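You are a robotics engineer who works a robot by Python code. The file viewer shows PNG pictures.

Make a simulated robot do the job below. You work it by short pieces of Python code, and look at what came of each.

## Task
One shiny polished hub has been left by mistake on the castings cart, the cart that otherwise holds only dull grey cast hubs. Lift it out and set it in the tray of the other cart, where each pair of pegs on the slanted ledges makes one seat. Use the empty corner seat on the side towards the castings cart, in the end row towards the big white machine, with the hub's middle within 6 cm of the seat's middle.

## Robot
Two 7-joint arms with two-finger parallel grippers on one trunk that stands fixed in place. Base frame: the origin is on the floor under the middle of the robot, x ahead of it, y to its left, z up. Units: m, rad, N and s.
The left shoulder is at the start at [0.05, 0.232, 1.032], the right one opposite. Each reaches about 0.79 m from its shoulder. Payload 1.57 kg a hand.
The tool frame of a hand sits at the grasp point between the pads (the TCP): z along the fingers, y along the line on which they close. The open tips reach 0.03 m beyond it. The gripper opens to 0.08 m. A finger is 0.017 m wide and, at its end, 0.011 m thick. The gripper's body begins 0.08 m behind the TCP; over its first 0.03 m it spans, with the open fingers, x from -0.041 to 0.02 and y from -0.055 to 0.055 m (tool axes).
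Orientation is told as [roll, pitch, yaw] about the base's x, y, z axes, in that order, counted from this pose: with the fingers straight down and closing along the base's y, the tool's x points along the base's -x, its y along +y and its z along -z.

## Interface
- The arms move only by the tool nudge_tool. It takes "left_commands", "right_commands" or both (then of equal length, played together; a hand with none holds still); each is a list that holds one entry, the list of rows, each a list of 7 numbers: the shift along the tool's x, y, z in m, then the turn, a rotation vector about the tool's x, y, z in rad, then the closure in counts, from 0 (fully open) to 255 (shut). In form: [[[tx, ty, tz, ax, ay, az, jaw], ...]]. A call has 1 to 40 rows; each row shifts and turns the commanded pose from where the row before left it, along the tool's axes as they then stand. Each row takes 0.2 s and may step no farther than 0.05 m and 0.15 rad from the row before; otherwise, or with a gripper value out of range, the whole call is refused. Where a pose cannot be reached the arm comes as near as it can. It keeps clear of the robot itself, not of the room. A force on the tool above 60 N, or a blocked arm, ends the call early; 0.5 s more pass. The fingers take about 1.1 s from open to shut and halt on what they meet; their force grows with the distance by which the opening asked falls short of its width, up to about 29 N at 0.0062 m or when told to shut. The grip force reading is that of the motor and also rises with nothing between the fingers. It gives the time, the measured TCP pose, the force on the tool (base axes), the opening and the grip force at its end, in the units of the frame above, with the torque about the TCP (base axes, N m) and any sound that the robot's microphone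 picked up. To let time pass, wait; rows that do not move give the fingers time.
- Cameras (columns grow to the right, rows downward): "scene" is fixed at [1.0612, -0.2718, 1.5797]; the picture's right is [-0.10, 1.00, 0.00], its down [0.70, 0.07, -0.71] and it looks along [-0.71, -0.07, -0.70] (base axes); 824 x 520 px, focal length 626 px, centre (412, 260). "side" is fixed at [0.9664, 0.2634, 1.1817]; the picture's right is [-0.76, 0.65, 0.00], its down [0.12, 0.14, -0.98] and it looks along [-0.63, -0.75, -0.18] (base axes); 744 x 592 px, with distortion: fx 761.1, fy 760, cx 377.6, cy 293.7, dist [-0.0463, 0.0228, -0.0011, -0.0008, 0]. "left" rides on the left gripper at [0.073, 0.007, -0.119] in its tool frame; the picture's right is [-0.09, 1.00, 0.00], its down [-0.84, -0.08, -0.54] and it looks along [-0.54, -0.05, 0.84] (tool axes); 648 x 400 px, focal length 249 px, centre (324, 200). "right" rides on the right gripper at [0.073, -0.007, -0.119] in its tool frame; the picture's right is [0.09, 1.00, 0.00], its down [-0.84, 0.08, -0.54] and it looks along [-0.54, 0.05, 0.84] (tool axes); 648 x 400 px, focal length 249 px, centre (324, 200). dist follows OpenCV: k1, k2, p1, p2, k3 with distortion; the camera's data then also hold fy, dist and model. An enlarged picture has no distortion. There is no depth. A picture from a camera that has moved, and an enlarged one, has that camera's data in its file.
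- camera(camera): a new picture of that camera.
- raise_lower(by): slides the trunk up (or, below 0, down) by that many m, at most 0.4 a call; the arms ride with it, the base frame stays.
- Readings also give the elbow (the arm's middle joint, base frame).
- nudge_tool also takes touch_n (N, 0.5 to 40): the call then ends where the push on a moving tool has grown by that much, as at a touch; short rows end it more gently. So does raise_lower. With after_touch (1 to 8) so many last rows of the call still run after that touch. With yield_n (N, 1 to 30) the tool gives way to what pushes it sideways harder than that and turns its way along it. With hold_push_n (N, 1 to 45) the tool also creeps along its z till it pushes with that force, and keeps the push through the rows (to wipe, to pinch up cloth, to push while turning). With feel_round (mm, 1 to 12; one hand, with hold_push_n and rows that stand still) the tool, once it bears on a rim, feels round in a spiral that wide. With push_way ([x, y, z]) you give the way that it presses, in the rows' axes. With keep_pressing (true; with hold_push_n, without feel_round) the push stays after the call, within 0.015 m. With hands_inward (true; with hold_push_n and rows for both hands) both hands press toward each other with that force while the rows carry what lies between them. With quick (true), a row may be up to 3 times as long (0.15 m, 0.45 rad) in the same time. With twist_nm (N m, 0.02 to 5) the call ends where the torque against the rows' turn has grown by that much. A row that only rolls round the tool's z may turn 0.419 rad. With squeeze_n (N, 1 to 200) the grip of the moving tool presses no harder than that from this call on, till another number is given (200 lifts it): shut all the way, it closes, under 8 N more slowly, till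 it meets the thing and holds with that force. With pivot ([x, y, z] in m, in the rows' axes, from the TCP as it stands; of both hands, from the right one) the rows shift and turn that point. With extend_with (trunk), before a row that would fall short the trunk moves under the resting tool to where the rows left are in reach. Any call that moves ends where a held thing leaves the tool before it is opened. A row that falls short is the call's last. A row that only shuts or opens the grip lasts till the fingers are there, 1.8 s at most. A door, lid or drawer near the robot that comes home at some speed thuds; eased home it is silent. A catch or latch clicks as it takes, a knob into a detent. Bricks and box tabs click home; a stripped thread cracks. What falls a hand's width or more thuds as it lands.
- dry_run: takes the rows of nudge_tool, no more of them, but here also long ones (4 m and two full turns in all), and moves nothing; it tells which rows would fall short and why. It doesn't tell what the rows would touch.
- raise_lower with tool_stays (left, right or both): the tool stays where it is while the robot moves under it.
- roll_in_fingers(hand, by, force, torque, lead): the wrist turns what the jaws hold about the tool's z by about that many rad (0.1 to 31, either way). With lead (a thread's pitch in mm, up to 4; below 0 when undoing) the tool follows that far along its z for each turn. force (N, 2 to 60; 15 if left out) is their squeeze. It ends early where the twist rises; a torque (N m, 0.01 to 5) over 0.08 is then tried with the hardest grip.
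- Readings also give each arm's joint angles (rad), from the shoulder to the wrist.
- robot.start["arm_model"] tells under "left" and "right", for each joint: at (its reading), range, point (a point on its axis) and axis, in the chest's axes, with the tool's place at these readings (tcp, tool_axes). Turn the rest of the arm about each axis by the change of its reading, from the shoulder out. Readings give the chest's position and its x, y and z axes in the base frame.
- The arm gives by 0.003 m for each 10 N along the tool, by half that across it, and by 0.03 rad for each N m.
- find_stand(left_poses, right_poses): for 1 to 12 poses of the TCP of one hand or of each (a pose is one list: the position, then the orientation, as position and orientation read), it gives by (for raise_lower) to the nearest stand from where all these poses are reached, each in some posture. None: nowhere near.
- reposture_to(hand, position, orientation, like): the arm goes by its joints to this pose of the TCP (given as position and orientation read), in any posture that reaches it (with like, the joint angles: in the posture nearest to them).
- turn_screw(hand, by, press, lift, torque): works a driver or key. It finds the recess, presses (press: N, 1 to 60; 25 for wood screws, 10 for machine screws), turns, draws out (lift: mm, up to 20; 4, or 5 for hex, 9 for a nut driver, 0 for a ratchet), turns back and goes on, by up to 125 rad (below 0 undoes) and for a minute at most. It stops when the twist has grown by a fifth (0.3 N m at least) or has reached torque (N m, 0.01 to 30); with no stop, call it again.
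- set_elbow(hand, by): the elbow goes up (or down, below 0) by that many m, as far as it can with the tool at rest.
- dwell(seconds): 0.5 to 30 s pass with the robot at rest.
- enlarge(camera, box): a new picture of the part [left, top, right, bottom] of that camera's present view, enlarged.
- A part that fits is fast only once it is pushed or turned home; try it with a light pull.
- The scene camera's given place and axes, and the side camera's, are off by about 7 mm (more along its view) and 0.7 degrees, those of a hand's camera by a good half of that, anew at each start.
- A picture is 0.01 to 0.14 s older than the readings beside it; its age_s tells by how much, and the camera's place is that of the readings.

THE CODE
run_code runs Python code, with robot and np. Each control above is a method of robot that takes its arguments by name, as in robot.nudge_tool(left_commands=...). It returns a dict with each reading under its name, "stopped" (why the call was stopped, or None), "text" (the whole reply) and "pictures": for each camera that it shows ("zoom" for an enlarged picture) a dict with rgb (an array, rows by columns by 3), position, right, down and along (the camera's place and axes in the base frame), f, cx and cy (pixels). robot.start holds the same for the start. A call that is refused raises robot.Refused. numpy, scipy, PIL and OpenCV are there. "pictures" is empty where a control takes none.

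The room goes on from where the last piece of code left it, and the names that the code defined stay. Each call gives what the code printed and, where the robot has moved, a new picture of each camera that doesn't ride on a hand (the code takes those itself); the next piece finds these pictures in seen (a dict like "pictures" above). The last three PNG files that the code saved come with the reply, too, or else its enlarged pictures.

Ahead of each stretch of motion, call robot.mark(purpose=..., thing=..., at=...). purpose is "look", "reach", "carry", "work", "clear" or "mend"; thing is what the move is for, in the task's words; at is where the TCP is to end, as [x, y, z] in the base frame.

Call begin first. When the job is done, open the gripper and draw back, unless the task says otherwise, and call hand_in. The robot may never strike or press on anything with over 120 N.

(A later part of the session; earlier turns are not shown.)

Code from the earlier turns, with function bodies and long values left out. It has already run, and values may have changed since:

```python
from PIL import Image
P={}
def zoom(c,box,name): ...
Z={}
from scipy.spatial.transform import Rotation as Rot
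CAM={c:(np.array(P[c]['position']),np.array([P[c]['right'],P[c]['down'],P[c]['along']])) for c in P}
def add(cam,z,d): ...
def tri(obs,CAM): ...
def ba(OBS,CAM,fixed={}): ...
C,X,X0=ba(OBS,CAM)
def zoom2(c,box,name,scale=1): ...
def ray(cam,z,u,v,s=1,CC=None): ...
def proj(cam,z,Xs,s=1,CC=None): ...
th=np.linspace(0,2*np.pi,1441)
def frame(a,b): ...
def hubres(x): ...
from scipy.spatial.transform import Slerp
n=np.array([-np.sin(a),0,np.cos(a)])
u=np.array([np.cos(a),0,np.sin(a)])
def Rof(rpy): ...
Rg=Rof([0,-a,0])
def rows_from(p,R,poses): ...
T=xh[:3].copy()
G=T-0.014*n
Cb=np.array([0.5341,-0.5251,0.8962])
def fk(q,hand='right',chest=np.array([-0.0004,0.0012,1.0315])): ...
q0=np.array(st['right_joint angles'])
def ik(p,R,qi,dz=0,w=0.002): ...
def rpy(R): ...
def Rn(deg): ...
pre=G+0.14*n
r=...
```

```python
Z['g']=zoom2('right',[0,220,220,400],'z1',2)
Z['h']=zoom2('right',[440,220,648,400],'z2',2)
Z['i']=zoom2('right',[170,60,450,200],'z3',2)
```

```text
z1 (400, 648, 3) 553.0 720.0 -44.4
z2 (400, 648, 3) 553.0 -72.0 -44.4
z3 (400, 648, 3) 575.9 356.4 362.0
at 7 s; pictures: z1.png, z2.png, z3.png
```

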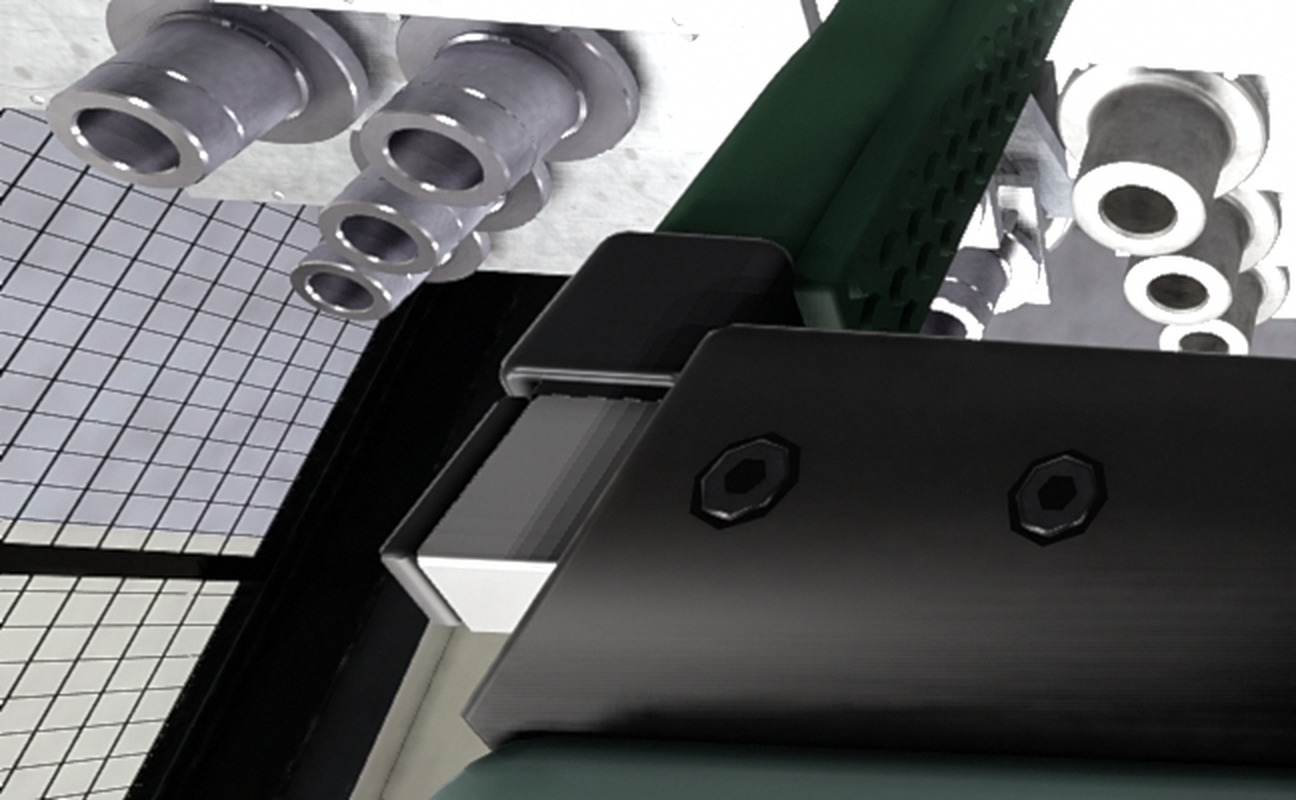

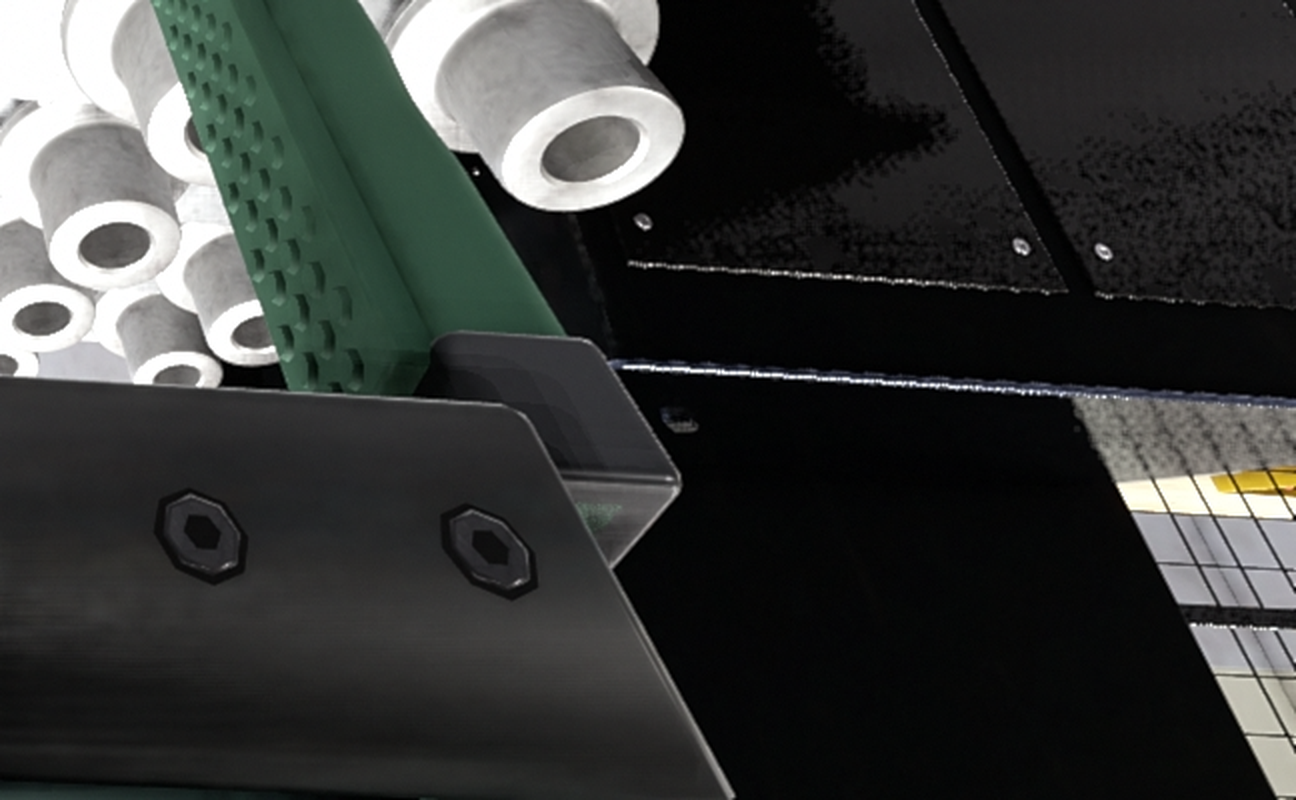

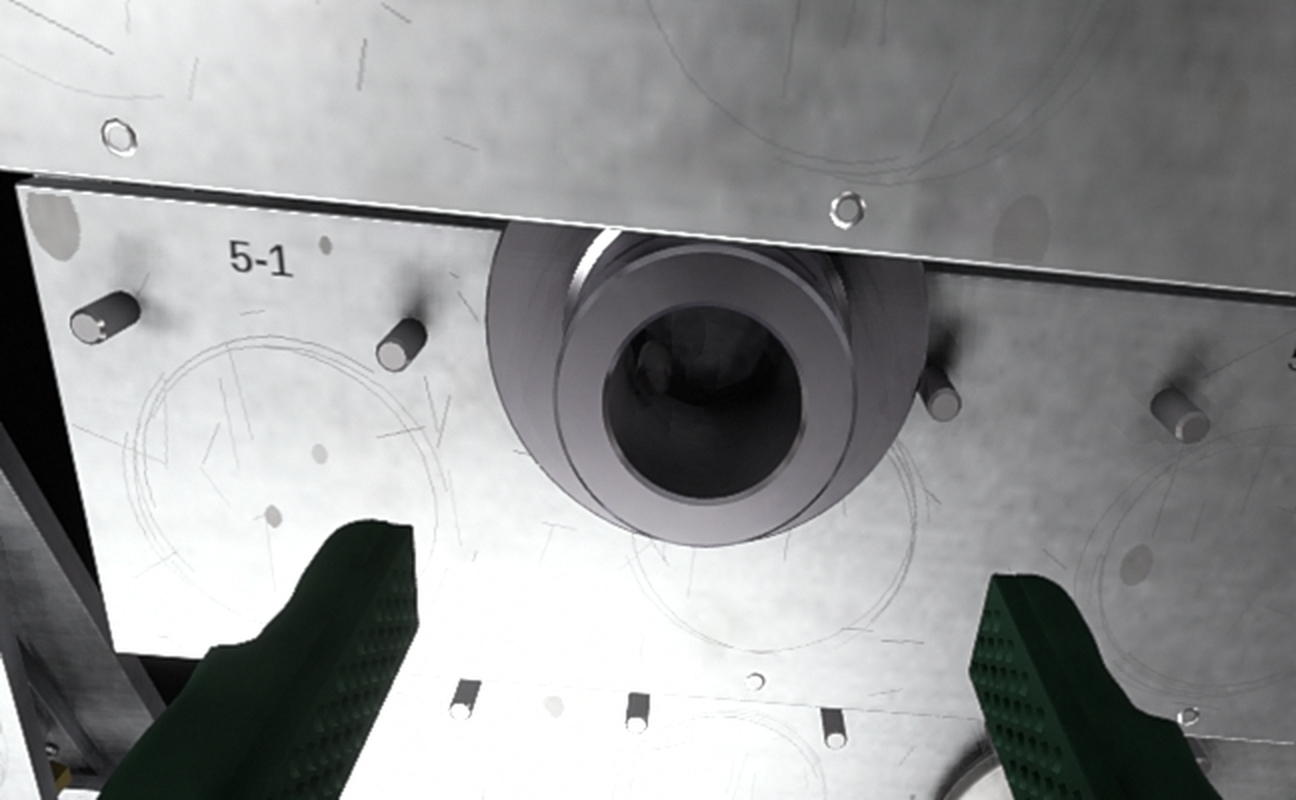

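```python
import cv2
cur=r if 'right_position' in r else None
pc=np.array(cur['right_position']);Rc=Rof(cur['right_orientation'])
def handcam(p):
    # carry the fitted mount offset along
    o0,R0c=CAM['right'];o1,R1=C['right']
    R=np.array([p['right'],p['down'],p['along']]);o=np.array(p['position'])
    return o+R.T@(R0c@(o1-o0)),(R1@R0c.T)@R
def circ(c,rad,nn=n):
    e1=np.cross([0,1,0],nn);e1/=np.linalg.norm(e1);e2=np.cross(nn,e1)
    return c+rad*(np.outer(np.cos(th[::10]),e1)+np.outer(np.sin(th[::10]),e2))
def overlay(cam,z,name,polys,CC=None,s=2):
    im=np.ascontiguousarray(np.array(Image.fromarray(z['rgb']).resize((z['rgb'].shape[1]*s,z['rgb'].shape[0]*s),Image.LANCZOS)))
    for pl_ in polys:
        q=proj(cam,z,pl_,s,CC)+0.5*(s-1)
        if len(q)==1: cv2.circle(im,tuple(int(v) for v in q[0]),3,(255,0,0),1)
        else: cv2.polylines(im,[np.int32(q*16)],True,(255,0,0),1,cv2.LINE_AA,4)
    Image.fromarray(im).save(name+'.png')
def tips(p,R,op):
    out=[]
    for sg in(-1,1):
        out.append(np.array([p+R@np.array([x,sg*y,0.03]) for x,y in[(-.0085,op/2),(.0085,op/2),(.0085,op/2+.011),(-.0085,op/2+.011)]]))
    return out
polys=[circ(T,0.0316),circ(T-0.0552*n,0.0554)]+tips(pc,Rc,0.0798)+[X[k][None] for k in['B1','B2','B4','B5']]
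overlay('right',Z['i'],'z1',polys,CC={'right':handcam(Z['i'])})
Z['j']=robot.enlarge(camera='scene',box=[400,280,620,500])['pictures']['zoom']
Z['k']=robot.enlarge(camera='side',box=[170,260,450,580])['pictures']['zoom']
overlay('scene',Z['j'],'z2',polys);overlay('side',Z['k'],'z3',polys)
```

```text
at 7 s; pictures: z1.png, z2.png, z3.png
```

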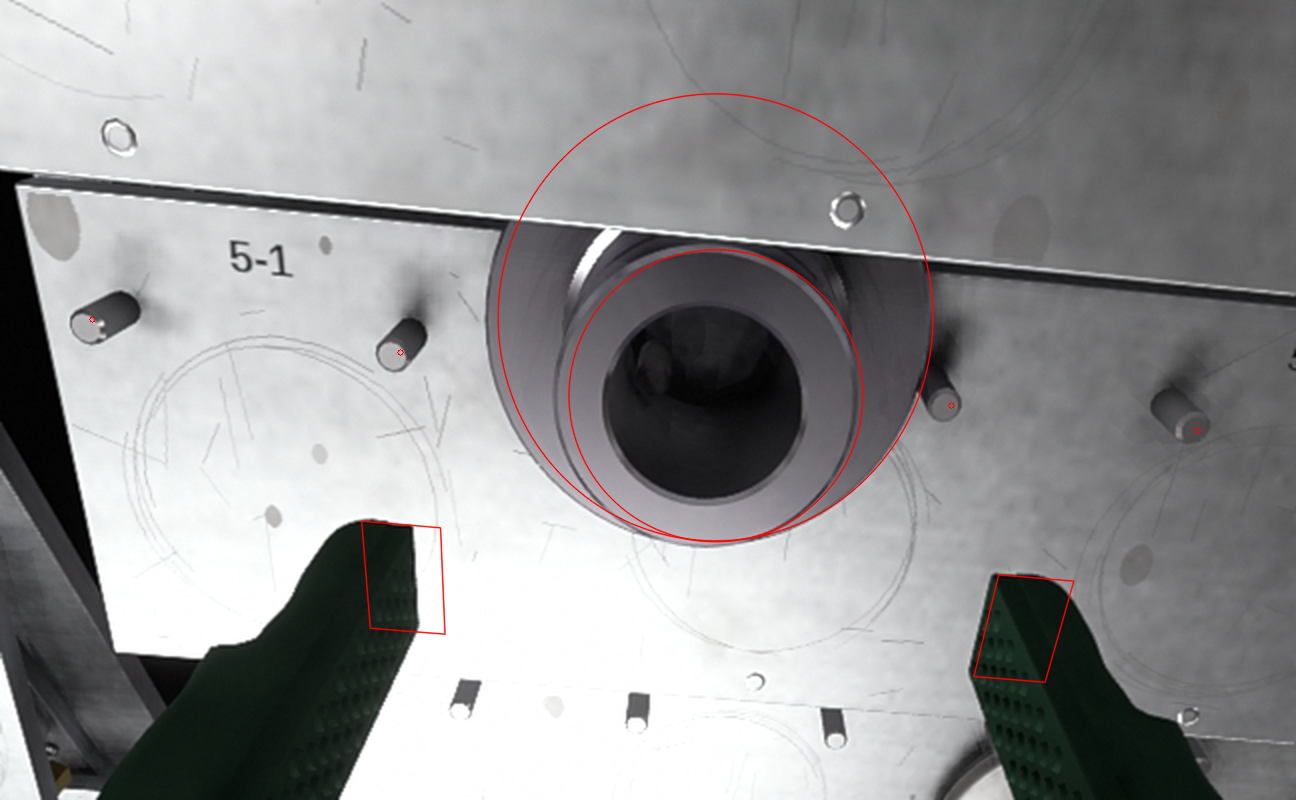

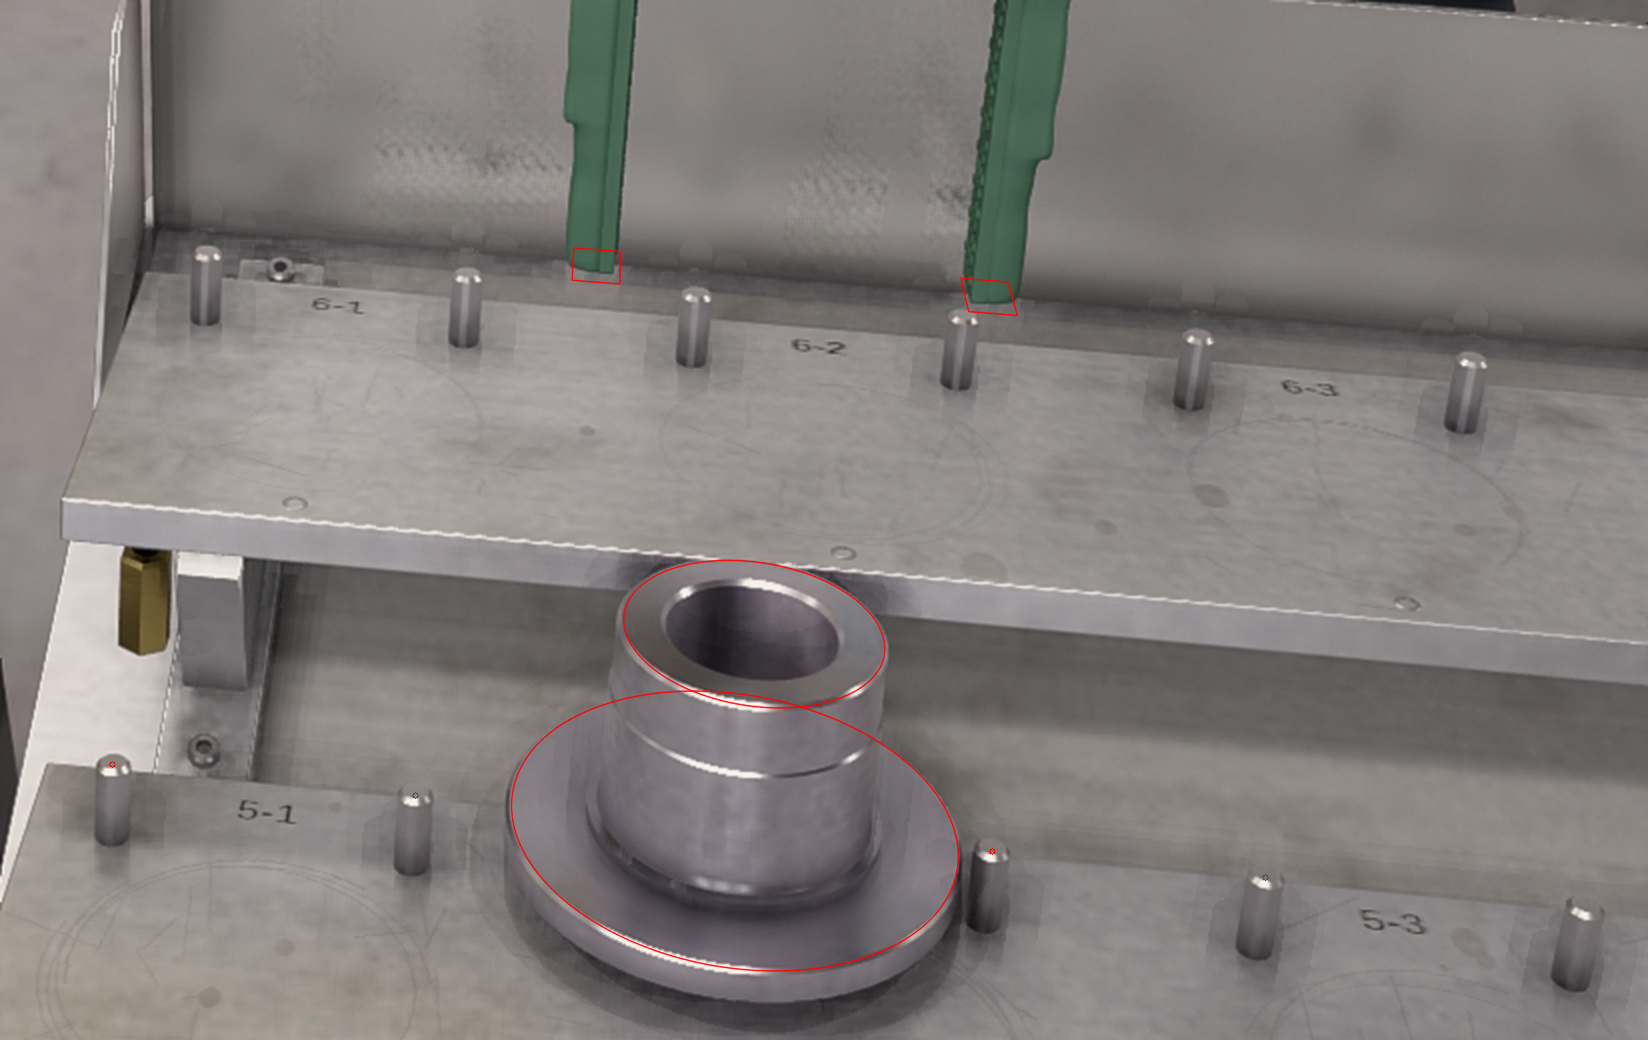

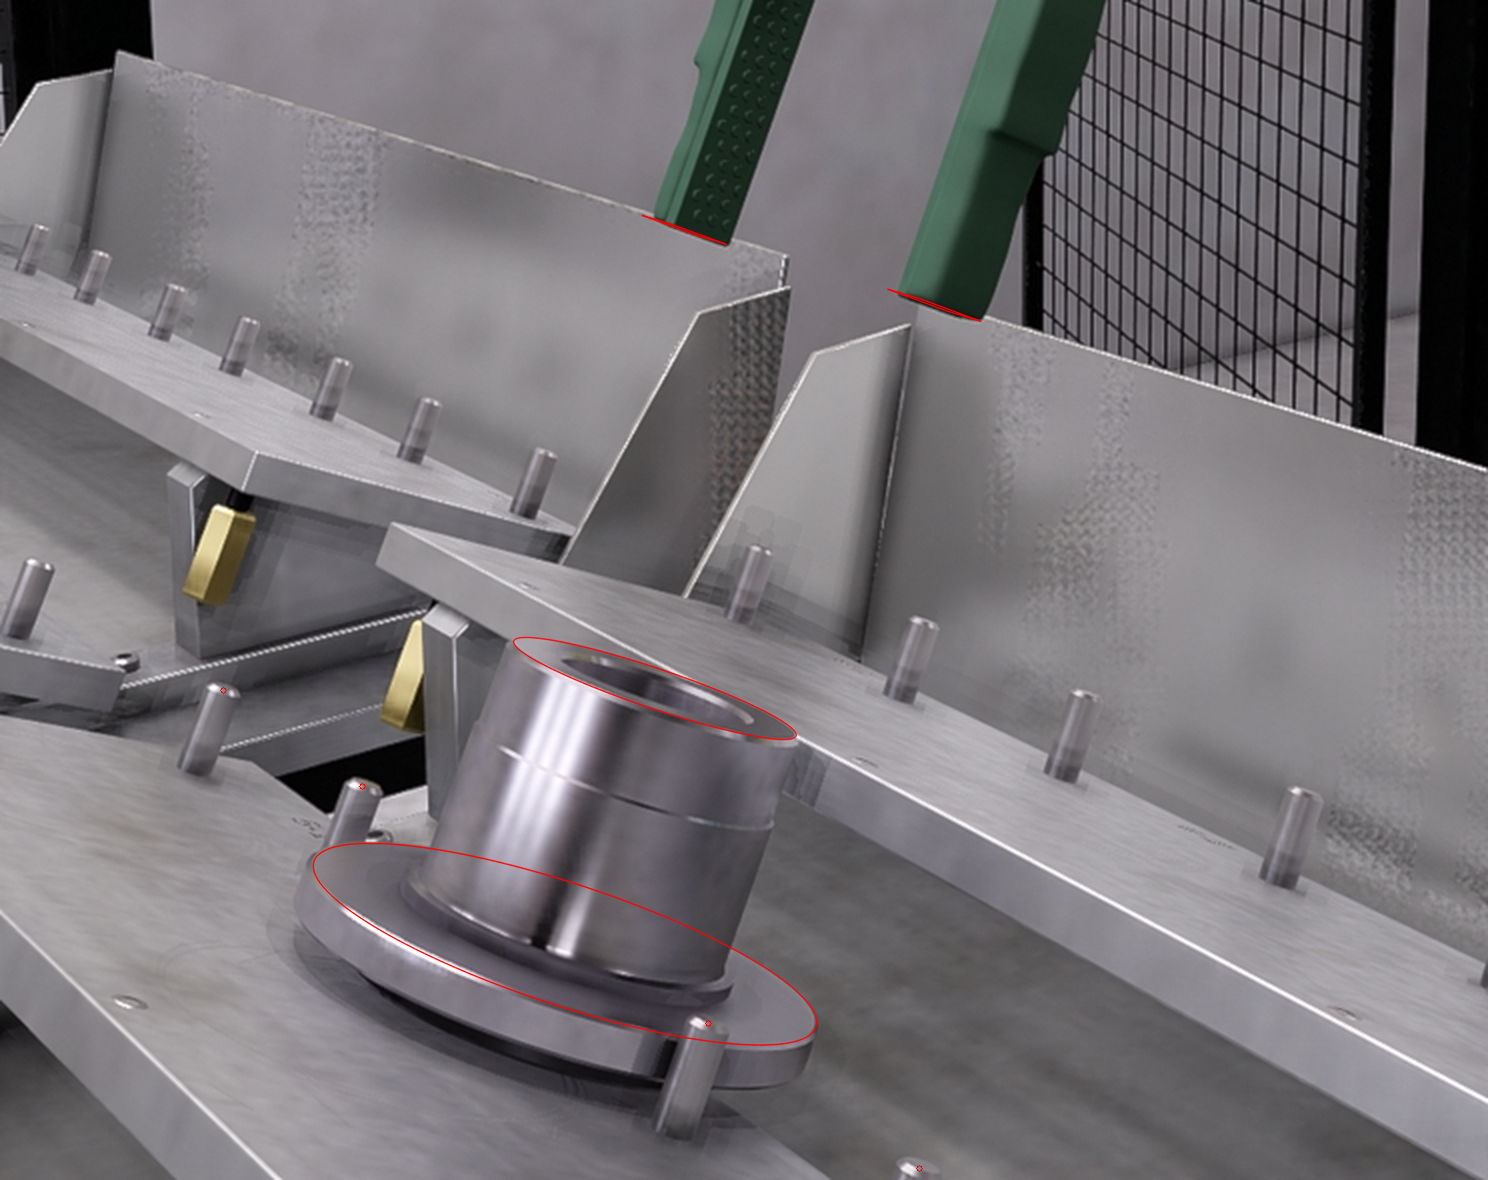

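```python
G=T-0.014*n+0.001*u
seatG=Cb+0.001*u+0.0466*u+(0.0704-0.014)*n
Rp=Rn(-25)
test=[(G,Rg),(G+0.031*n+0.006*u,Rg),(G+0.035*n+0.034*u,Rg),(G+0.11*n+0.036*u,Rg),(seatG+0.08*n+0.01*u,Rp),(seatG,Rp),(seatG+0.13*n,Rp)]
d=robot.dry_run(right_commands=[rows_from(pc,Rc,[(w,S,0) for w,S in test])]);print(d['text'])
def line(p,R,q,S,N,j):
    sl=Slerp([0,1],Rot.from_matrix([R,S]));out=[]
    for k in range(1,N+1):
        t=k/N;s_=t*t*(3-2*t)
        out.append((p+(q-p)*s_,sl(s_).as_matrix(),j))
    return out
if 'short' not in d['text']:
    robot.mark(purpose='reach',thing='shiny polished hub',at=[float(v) for v in G])
    r=robot.nudge_tool(right_commands=[rows_from(pc,Rc,line(pc,Rc,G,Rg,10,0))]);print(r['text'])
    if r['stopped'] is None and np.linalg.norm(r['right_force'])<3:
        r=robot.nudge_tool(right_commands=[[[0,0,0,0,0,0,255]]]);print(r['text'])
    Z['k']=zoom2('side',[150,340,420,590],'z1',1)
    Z['j']=zoom2('scene',[400,340,600,510],'z2',1)
```

```text
every row is in reach
clock: 9.2
left_position: [0.405, -0.0685, 1.343]
left_orientation: [0.0, -0.001, 0.003]
left_force: [0.9, -0.2, -1.0]
left_moment: [0.0, -0.02, -0.02]
left_opening: 0.0799
left_grip_force: 0.2
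left_joint angles: [2.318, -0.264, -1.606, 0.602, -0.934, 2.011, -2.14]
left_elbow: [0.2569, 0.137, 1.4234]
right_position: [0.6679, -0.2112, 0.9436]
right_orientation: [-0.002, -0.43, 0.001]
right_force: [-0.2, -0.6, 0.0]
right_moment: [-0.04, -0.03, -0.02]
right_opening: 0.0798
right_grip_force: 0.1
right_joint angles: [1.497, 0.393, -1.819, 0.902, -1.703, 0.946, -2.527]
right_elbow: [0.3289, -0.3253, 1.2061]
right joints allow a turn about the tool's z of: [5.585, -0.349]
trunk travel left (down, up): [-0.4, 0.043]
chest position: [0.0009, -0.0016, 1.2308]
chest axes: [[1.0, 0.0, -0.0001], [0.0, 1.0, 0.0], [0.0001, 0.0, 1.0]]
clock: 10.3
left_position: [0.4049, -0.0686, 1.3431]
left_orientation: [0.0, -0.001, 0.003]
left_force: [-0.2, 0.0, -0.5]
left_mean force: [-0.09, 0.15, 0.19]
left_moment: [0.01, 0.02, 0.0]
left_opening: 0.0799
left_grip_force: 0.0
left_joint angles: [2.318, -0.264, -1.606, 0.602, -0.934, 2.011, -2.14]
left_elbow: [0.2569, 0.137, 1.4234]
right_position: [0.6672, -0.2117, 0.9445]
right_orientation: [-0.001, -0.43, -0.001]
right_force: [0.3, -0.2, -0.3]
right_mean force: [0.15, 0.13, 0.03]
right_moment: [0.0, -0.01, -0.01]
right_opening: 0.067
right_grip_force: 28.8
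right_joint angles: [1.497, 0.394, -1.819, 0.902, -1.703, 0.944, -2.529]
right_elbow: [0.3289, -0.3253, 1.2061]
right joints allow a turn about the tool's z of: [5.585, -0.349]
trunk travel left (down, up): [-0.4, 0.043]
chest position: [0.0008, -0.0016, 1.2308]
chest axes: [[1.0, 0.0, 0.0], [0.0, 1.0, 0.0], [0.0, 0.0, 1.0]]
z1 (590, 744, 3) 1770.4 589.4 -107.9
z2 (520, 824, 3) 1915.3 142.8 -244.7
at 10 s; pictures: scene, side, z1.png, z2.png
```

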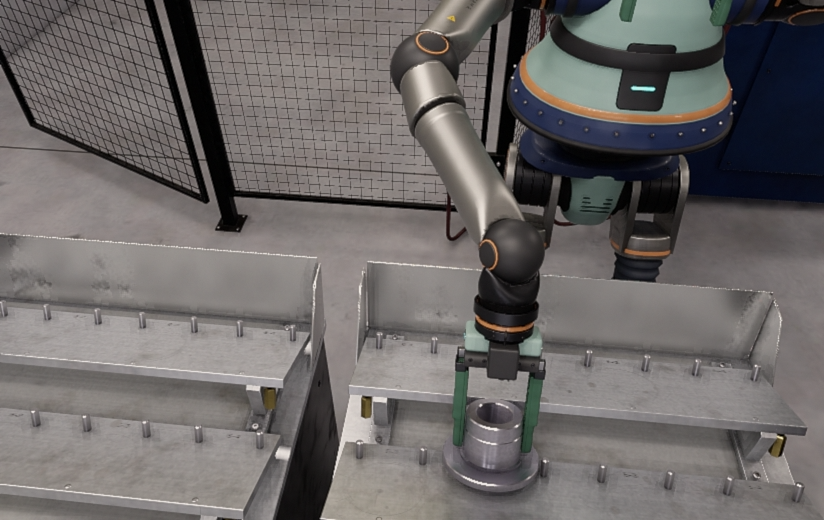

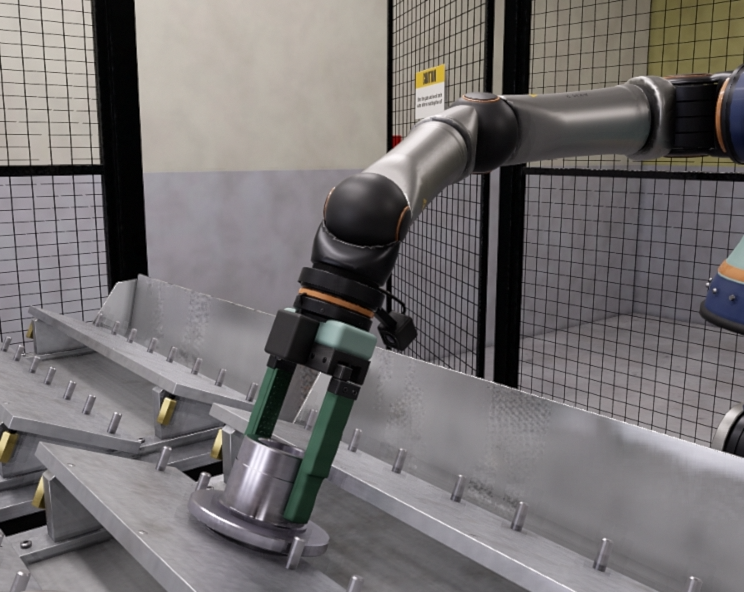

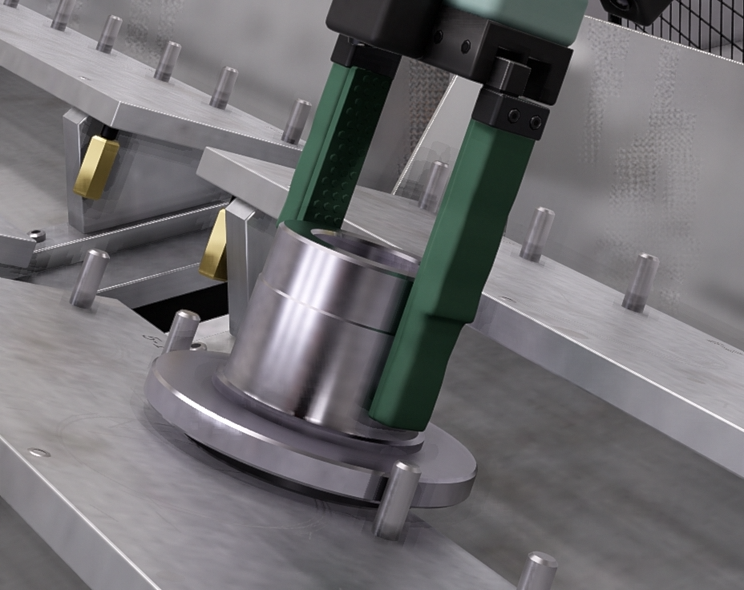

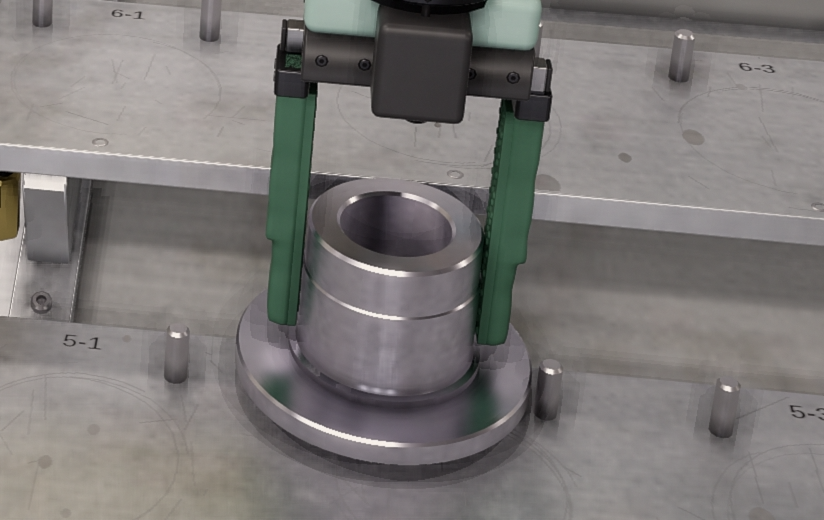

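```python
G0=np.array(r['right_position']);RG0=Rof(r['right_orientation'])
robot.mark(purpose='carry',thing='shiny polished hub',at=[float(v) for v in seatG])
L1=G0+0.031*n+0.005*u
r=robot.nudge_tool(right_commands=[rows_from(G0,RG0,line(G0,RG0,L1,RG0,6,255))])
def show(r):
    print(r['stopped'],{k:r[k] for k in r if k.startswith('right_') and 'elbow' not in k}); 
    for l in r['text'].split('\n'):
        if not l.startswith(('left_','right_','chest','trunk')): print(l)
show(r)
p=np.array(r['right_position']);print('rise',(p-G0)@n,(p-G0)@u)
Z['k']=robot.enlarge(camera='side',box=[150,370,400,590])['pictures']['zoom']
Z['j']=robot.enlarge(camera='scene',box=[400,340,600,510])['pictures']['zoom']
def hubpolys(r):
    p=np.array(r['right_position']);R=Rof(r['right_orientation']);M=R@RG0.T
    return [(c-G0)@M.T+p for c in [circ(T,0.0316),circ(T-0.0552*n,0.0554),circ(T-0.0642*n,0.0561)]]
overlay('side',Z['k'],'z1',hubpolys(r));overlay('scene',Z['j'],'z2',hubpolys(r),s=1)
```

```text
None {'right_position': [0.6599, -0.2151, 0.9633], 'right_orientation': [-0.003, -0.423, -0.003], 'right_force': [5.8, 0.5, -17.9], 'right_moment': [-0.04, 0.05, 0.02], 'right_opening': 0.067, 'right_grip_force': 28.9, 'right_joint angles': [1.548, 0.443, -1.82, 1.004, -1.71, 0.993, -2.484]}
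clock: 11.8
right joints allow a turn about the tool's z of: [5.585, -0.524]
rise 0.0201282167982758 0.0012589235566979366
at 12 s; pictures: scene, side, z1.png, z2.png
```

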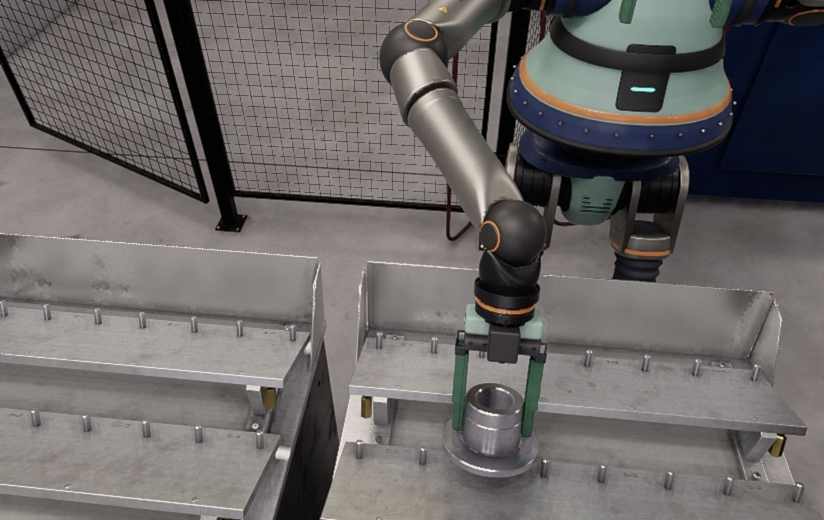

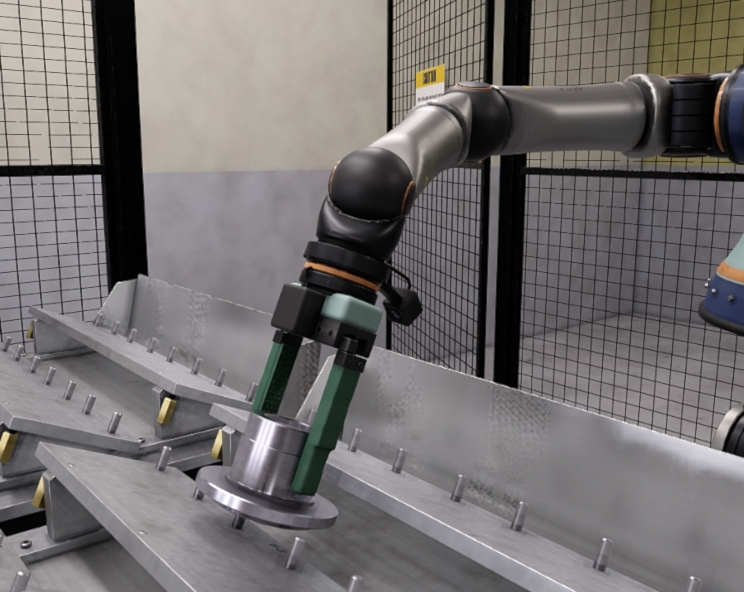

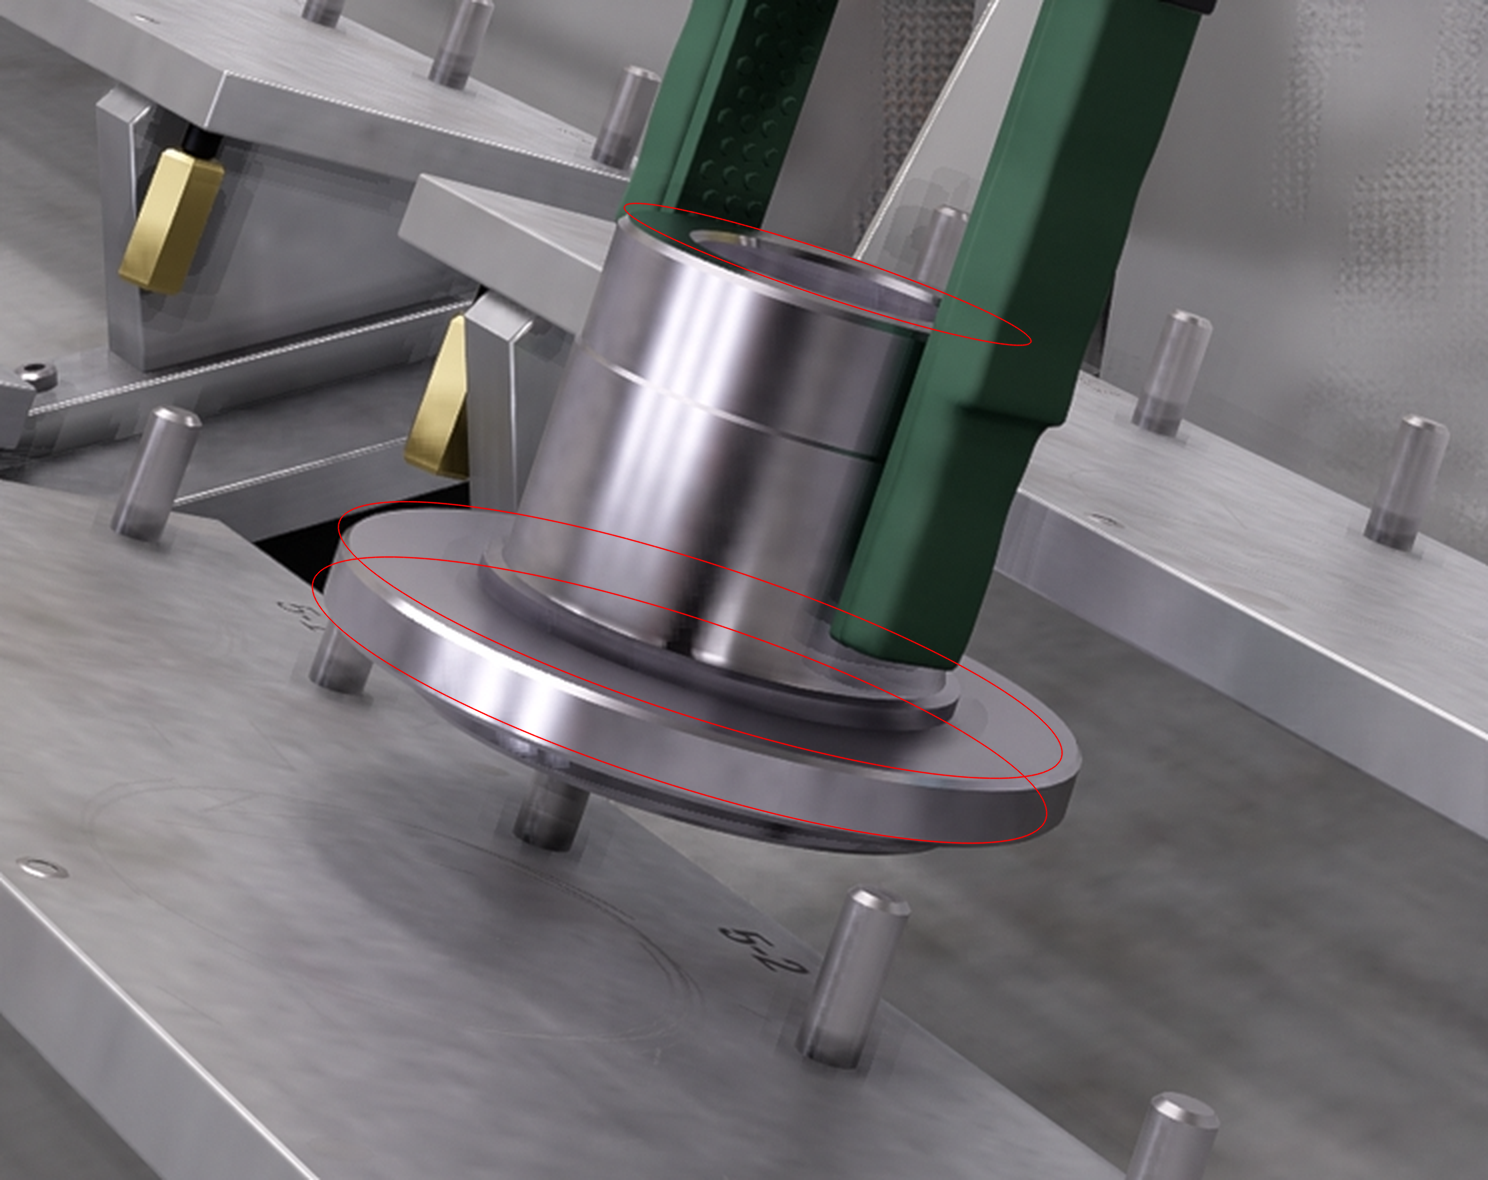

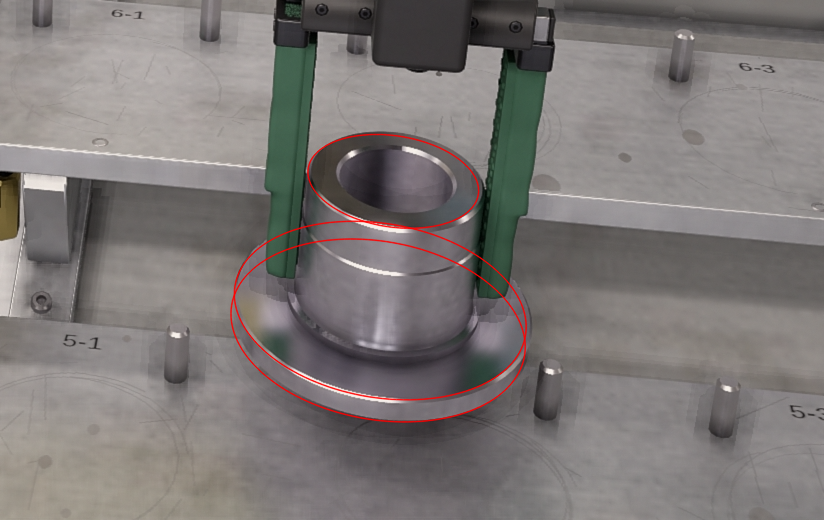

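```python
def rel(pts,R,j=255):
    p=np.zeros(3);return rows_from(p,R,[(q,R,j) for q in pts])
pts=[0.004*n+0.003*u,0.008*n+0.006*u,0.010*n+0.011*u,0.011*n+0.018*u,0.011*n+0.026*u,0.012*n+0.033*u,0.014*n+0.037*u]
r=robot.nudge_tool(right_commands=[rel(pts,RG0)],touch_n=12)
show(r)
p=np.array(r['right_position']);print('rise',(p-G0)@n,(p-G0)@u)
Z['k']=robot.enlarge(camera='side',box=[130,350,380,570])['pictures']['zoom']
Z['j']=robot.enlarge(camera='scene',box=[400,340,600,510])['pictures']['zoom']
overlay('side',Z['k'],'z1',hubpolys(r));overlay('scene',Z['j'],'z2',hubpolys(r),s=1)
Z['m']=zoom2('right',[120,60,520,310],'z3',2)
```

```text
None {'right_position': [0.6876, -0.2138, 1.0029], 'right_orientation': [-0.004, -0.431, -0.006], 'right_force': [0.7, -0.2, -17.9], 'right_moment': [0.05, 0.11, 0.03], 'right_opening': 0.0667, 'right_grip_force': 28.5, 'right_joint angles': [1.581, 0.346, -1.768, 0.796, -1.642, 1.056, -2.625]}
clock: 14.8
right joints allow a turn about the tool's z of: [5.585, -0.349]
rise 0.044457382264419774 0.04301466217692801
z3 (400, 648, 3) 398.1 330.4 224.0
at 15 s; pictures: scene, side, z1.png, z2.png, z3.png
```

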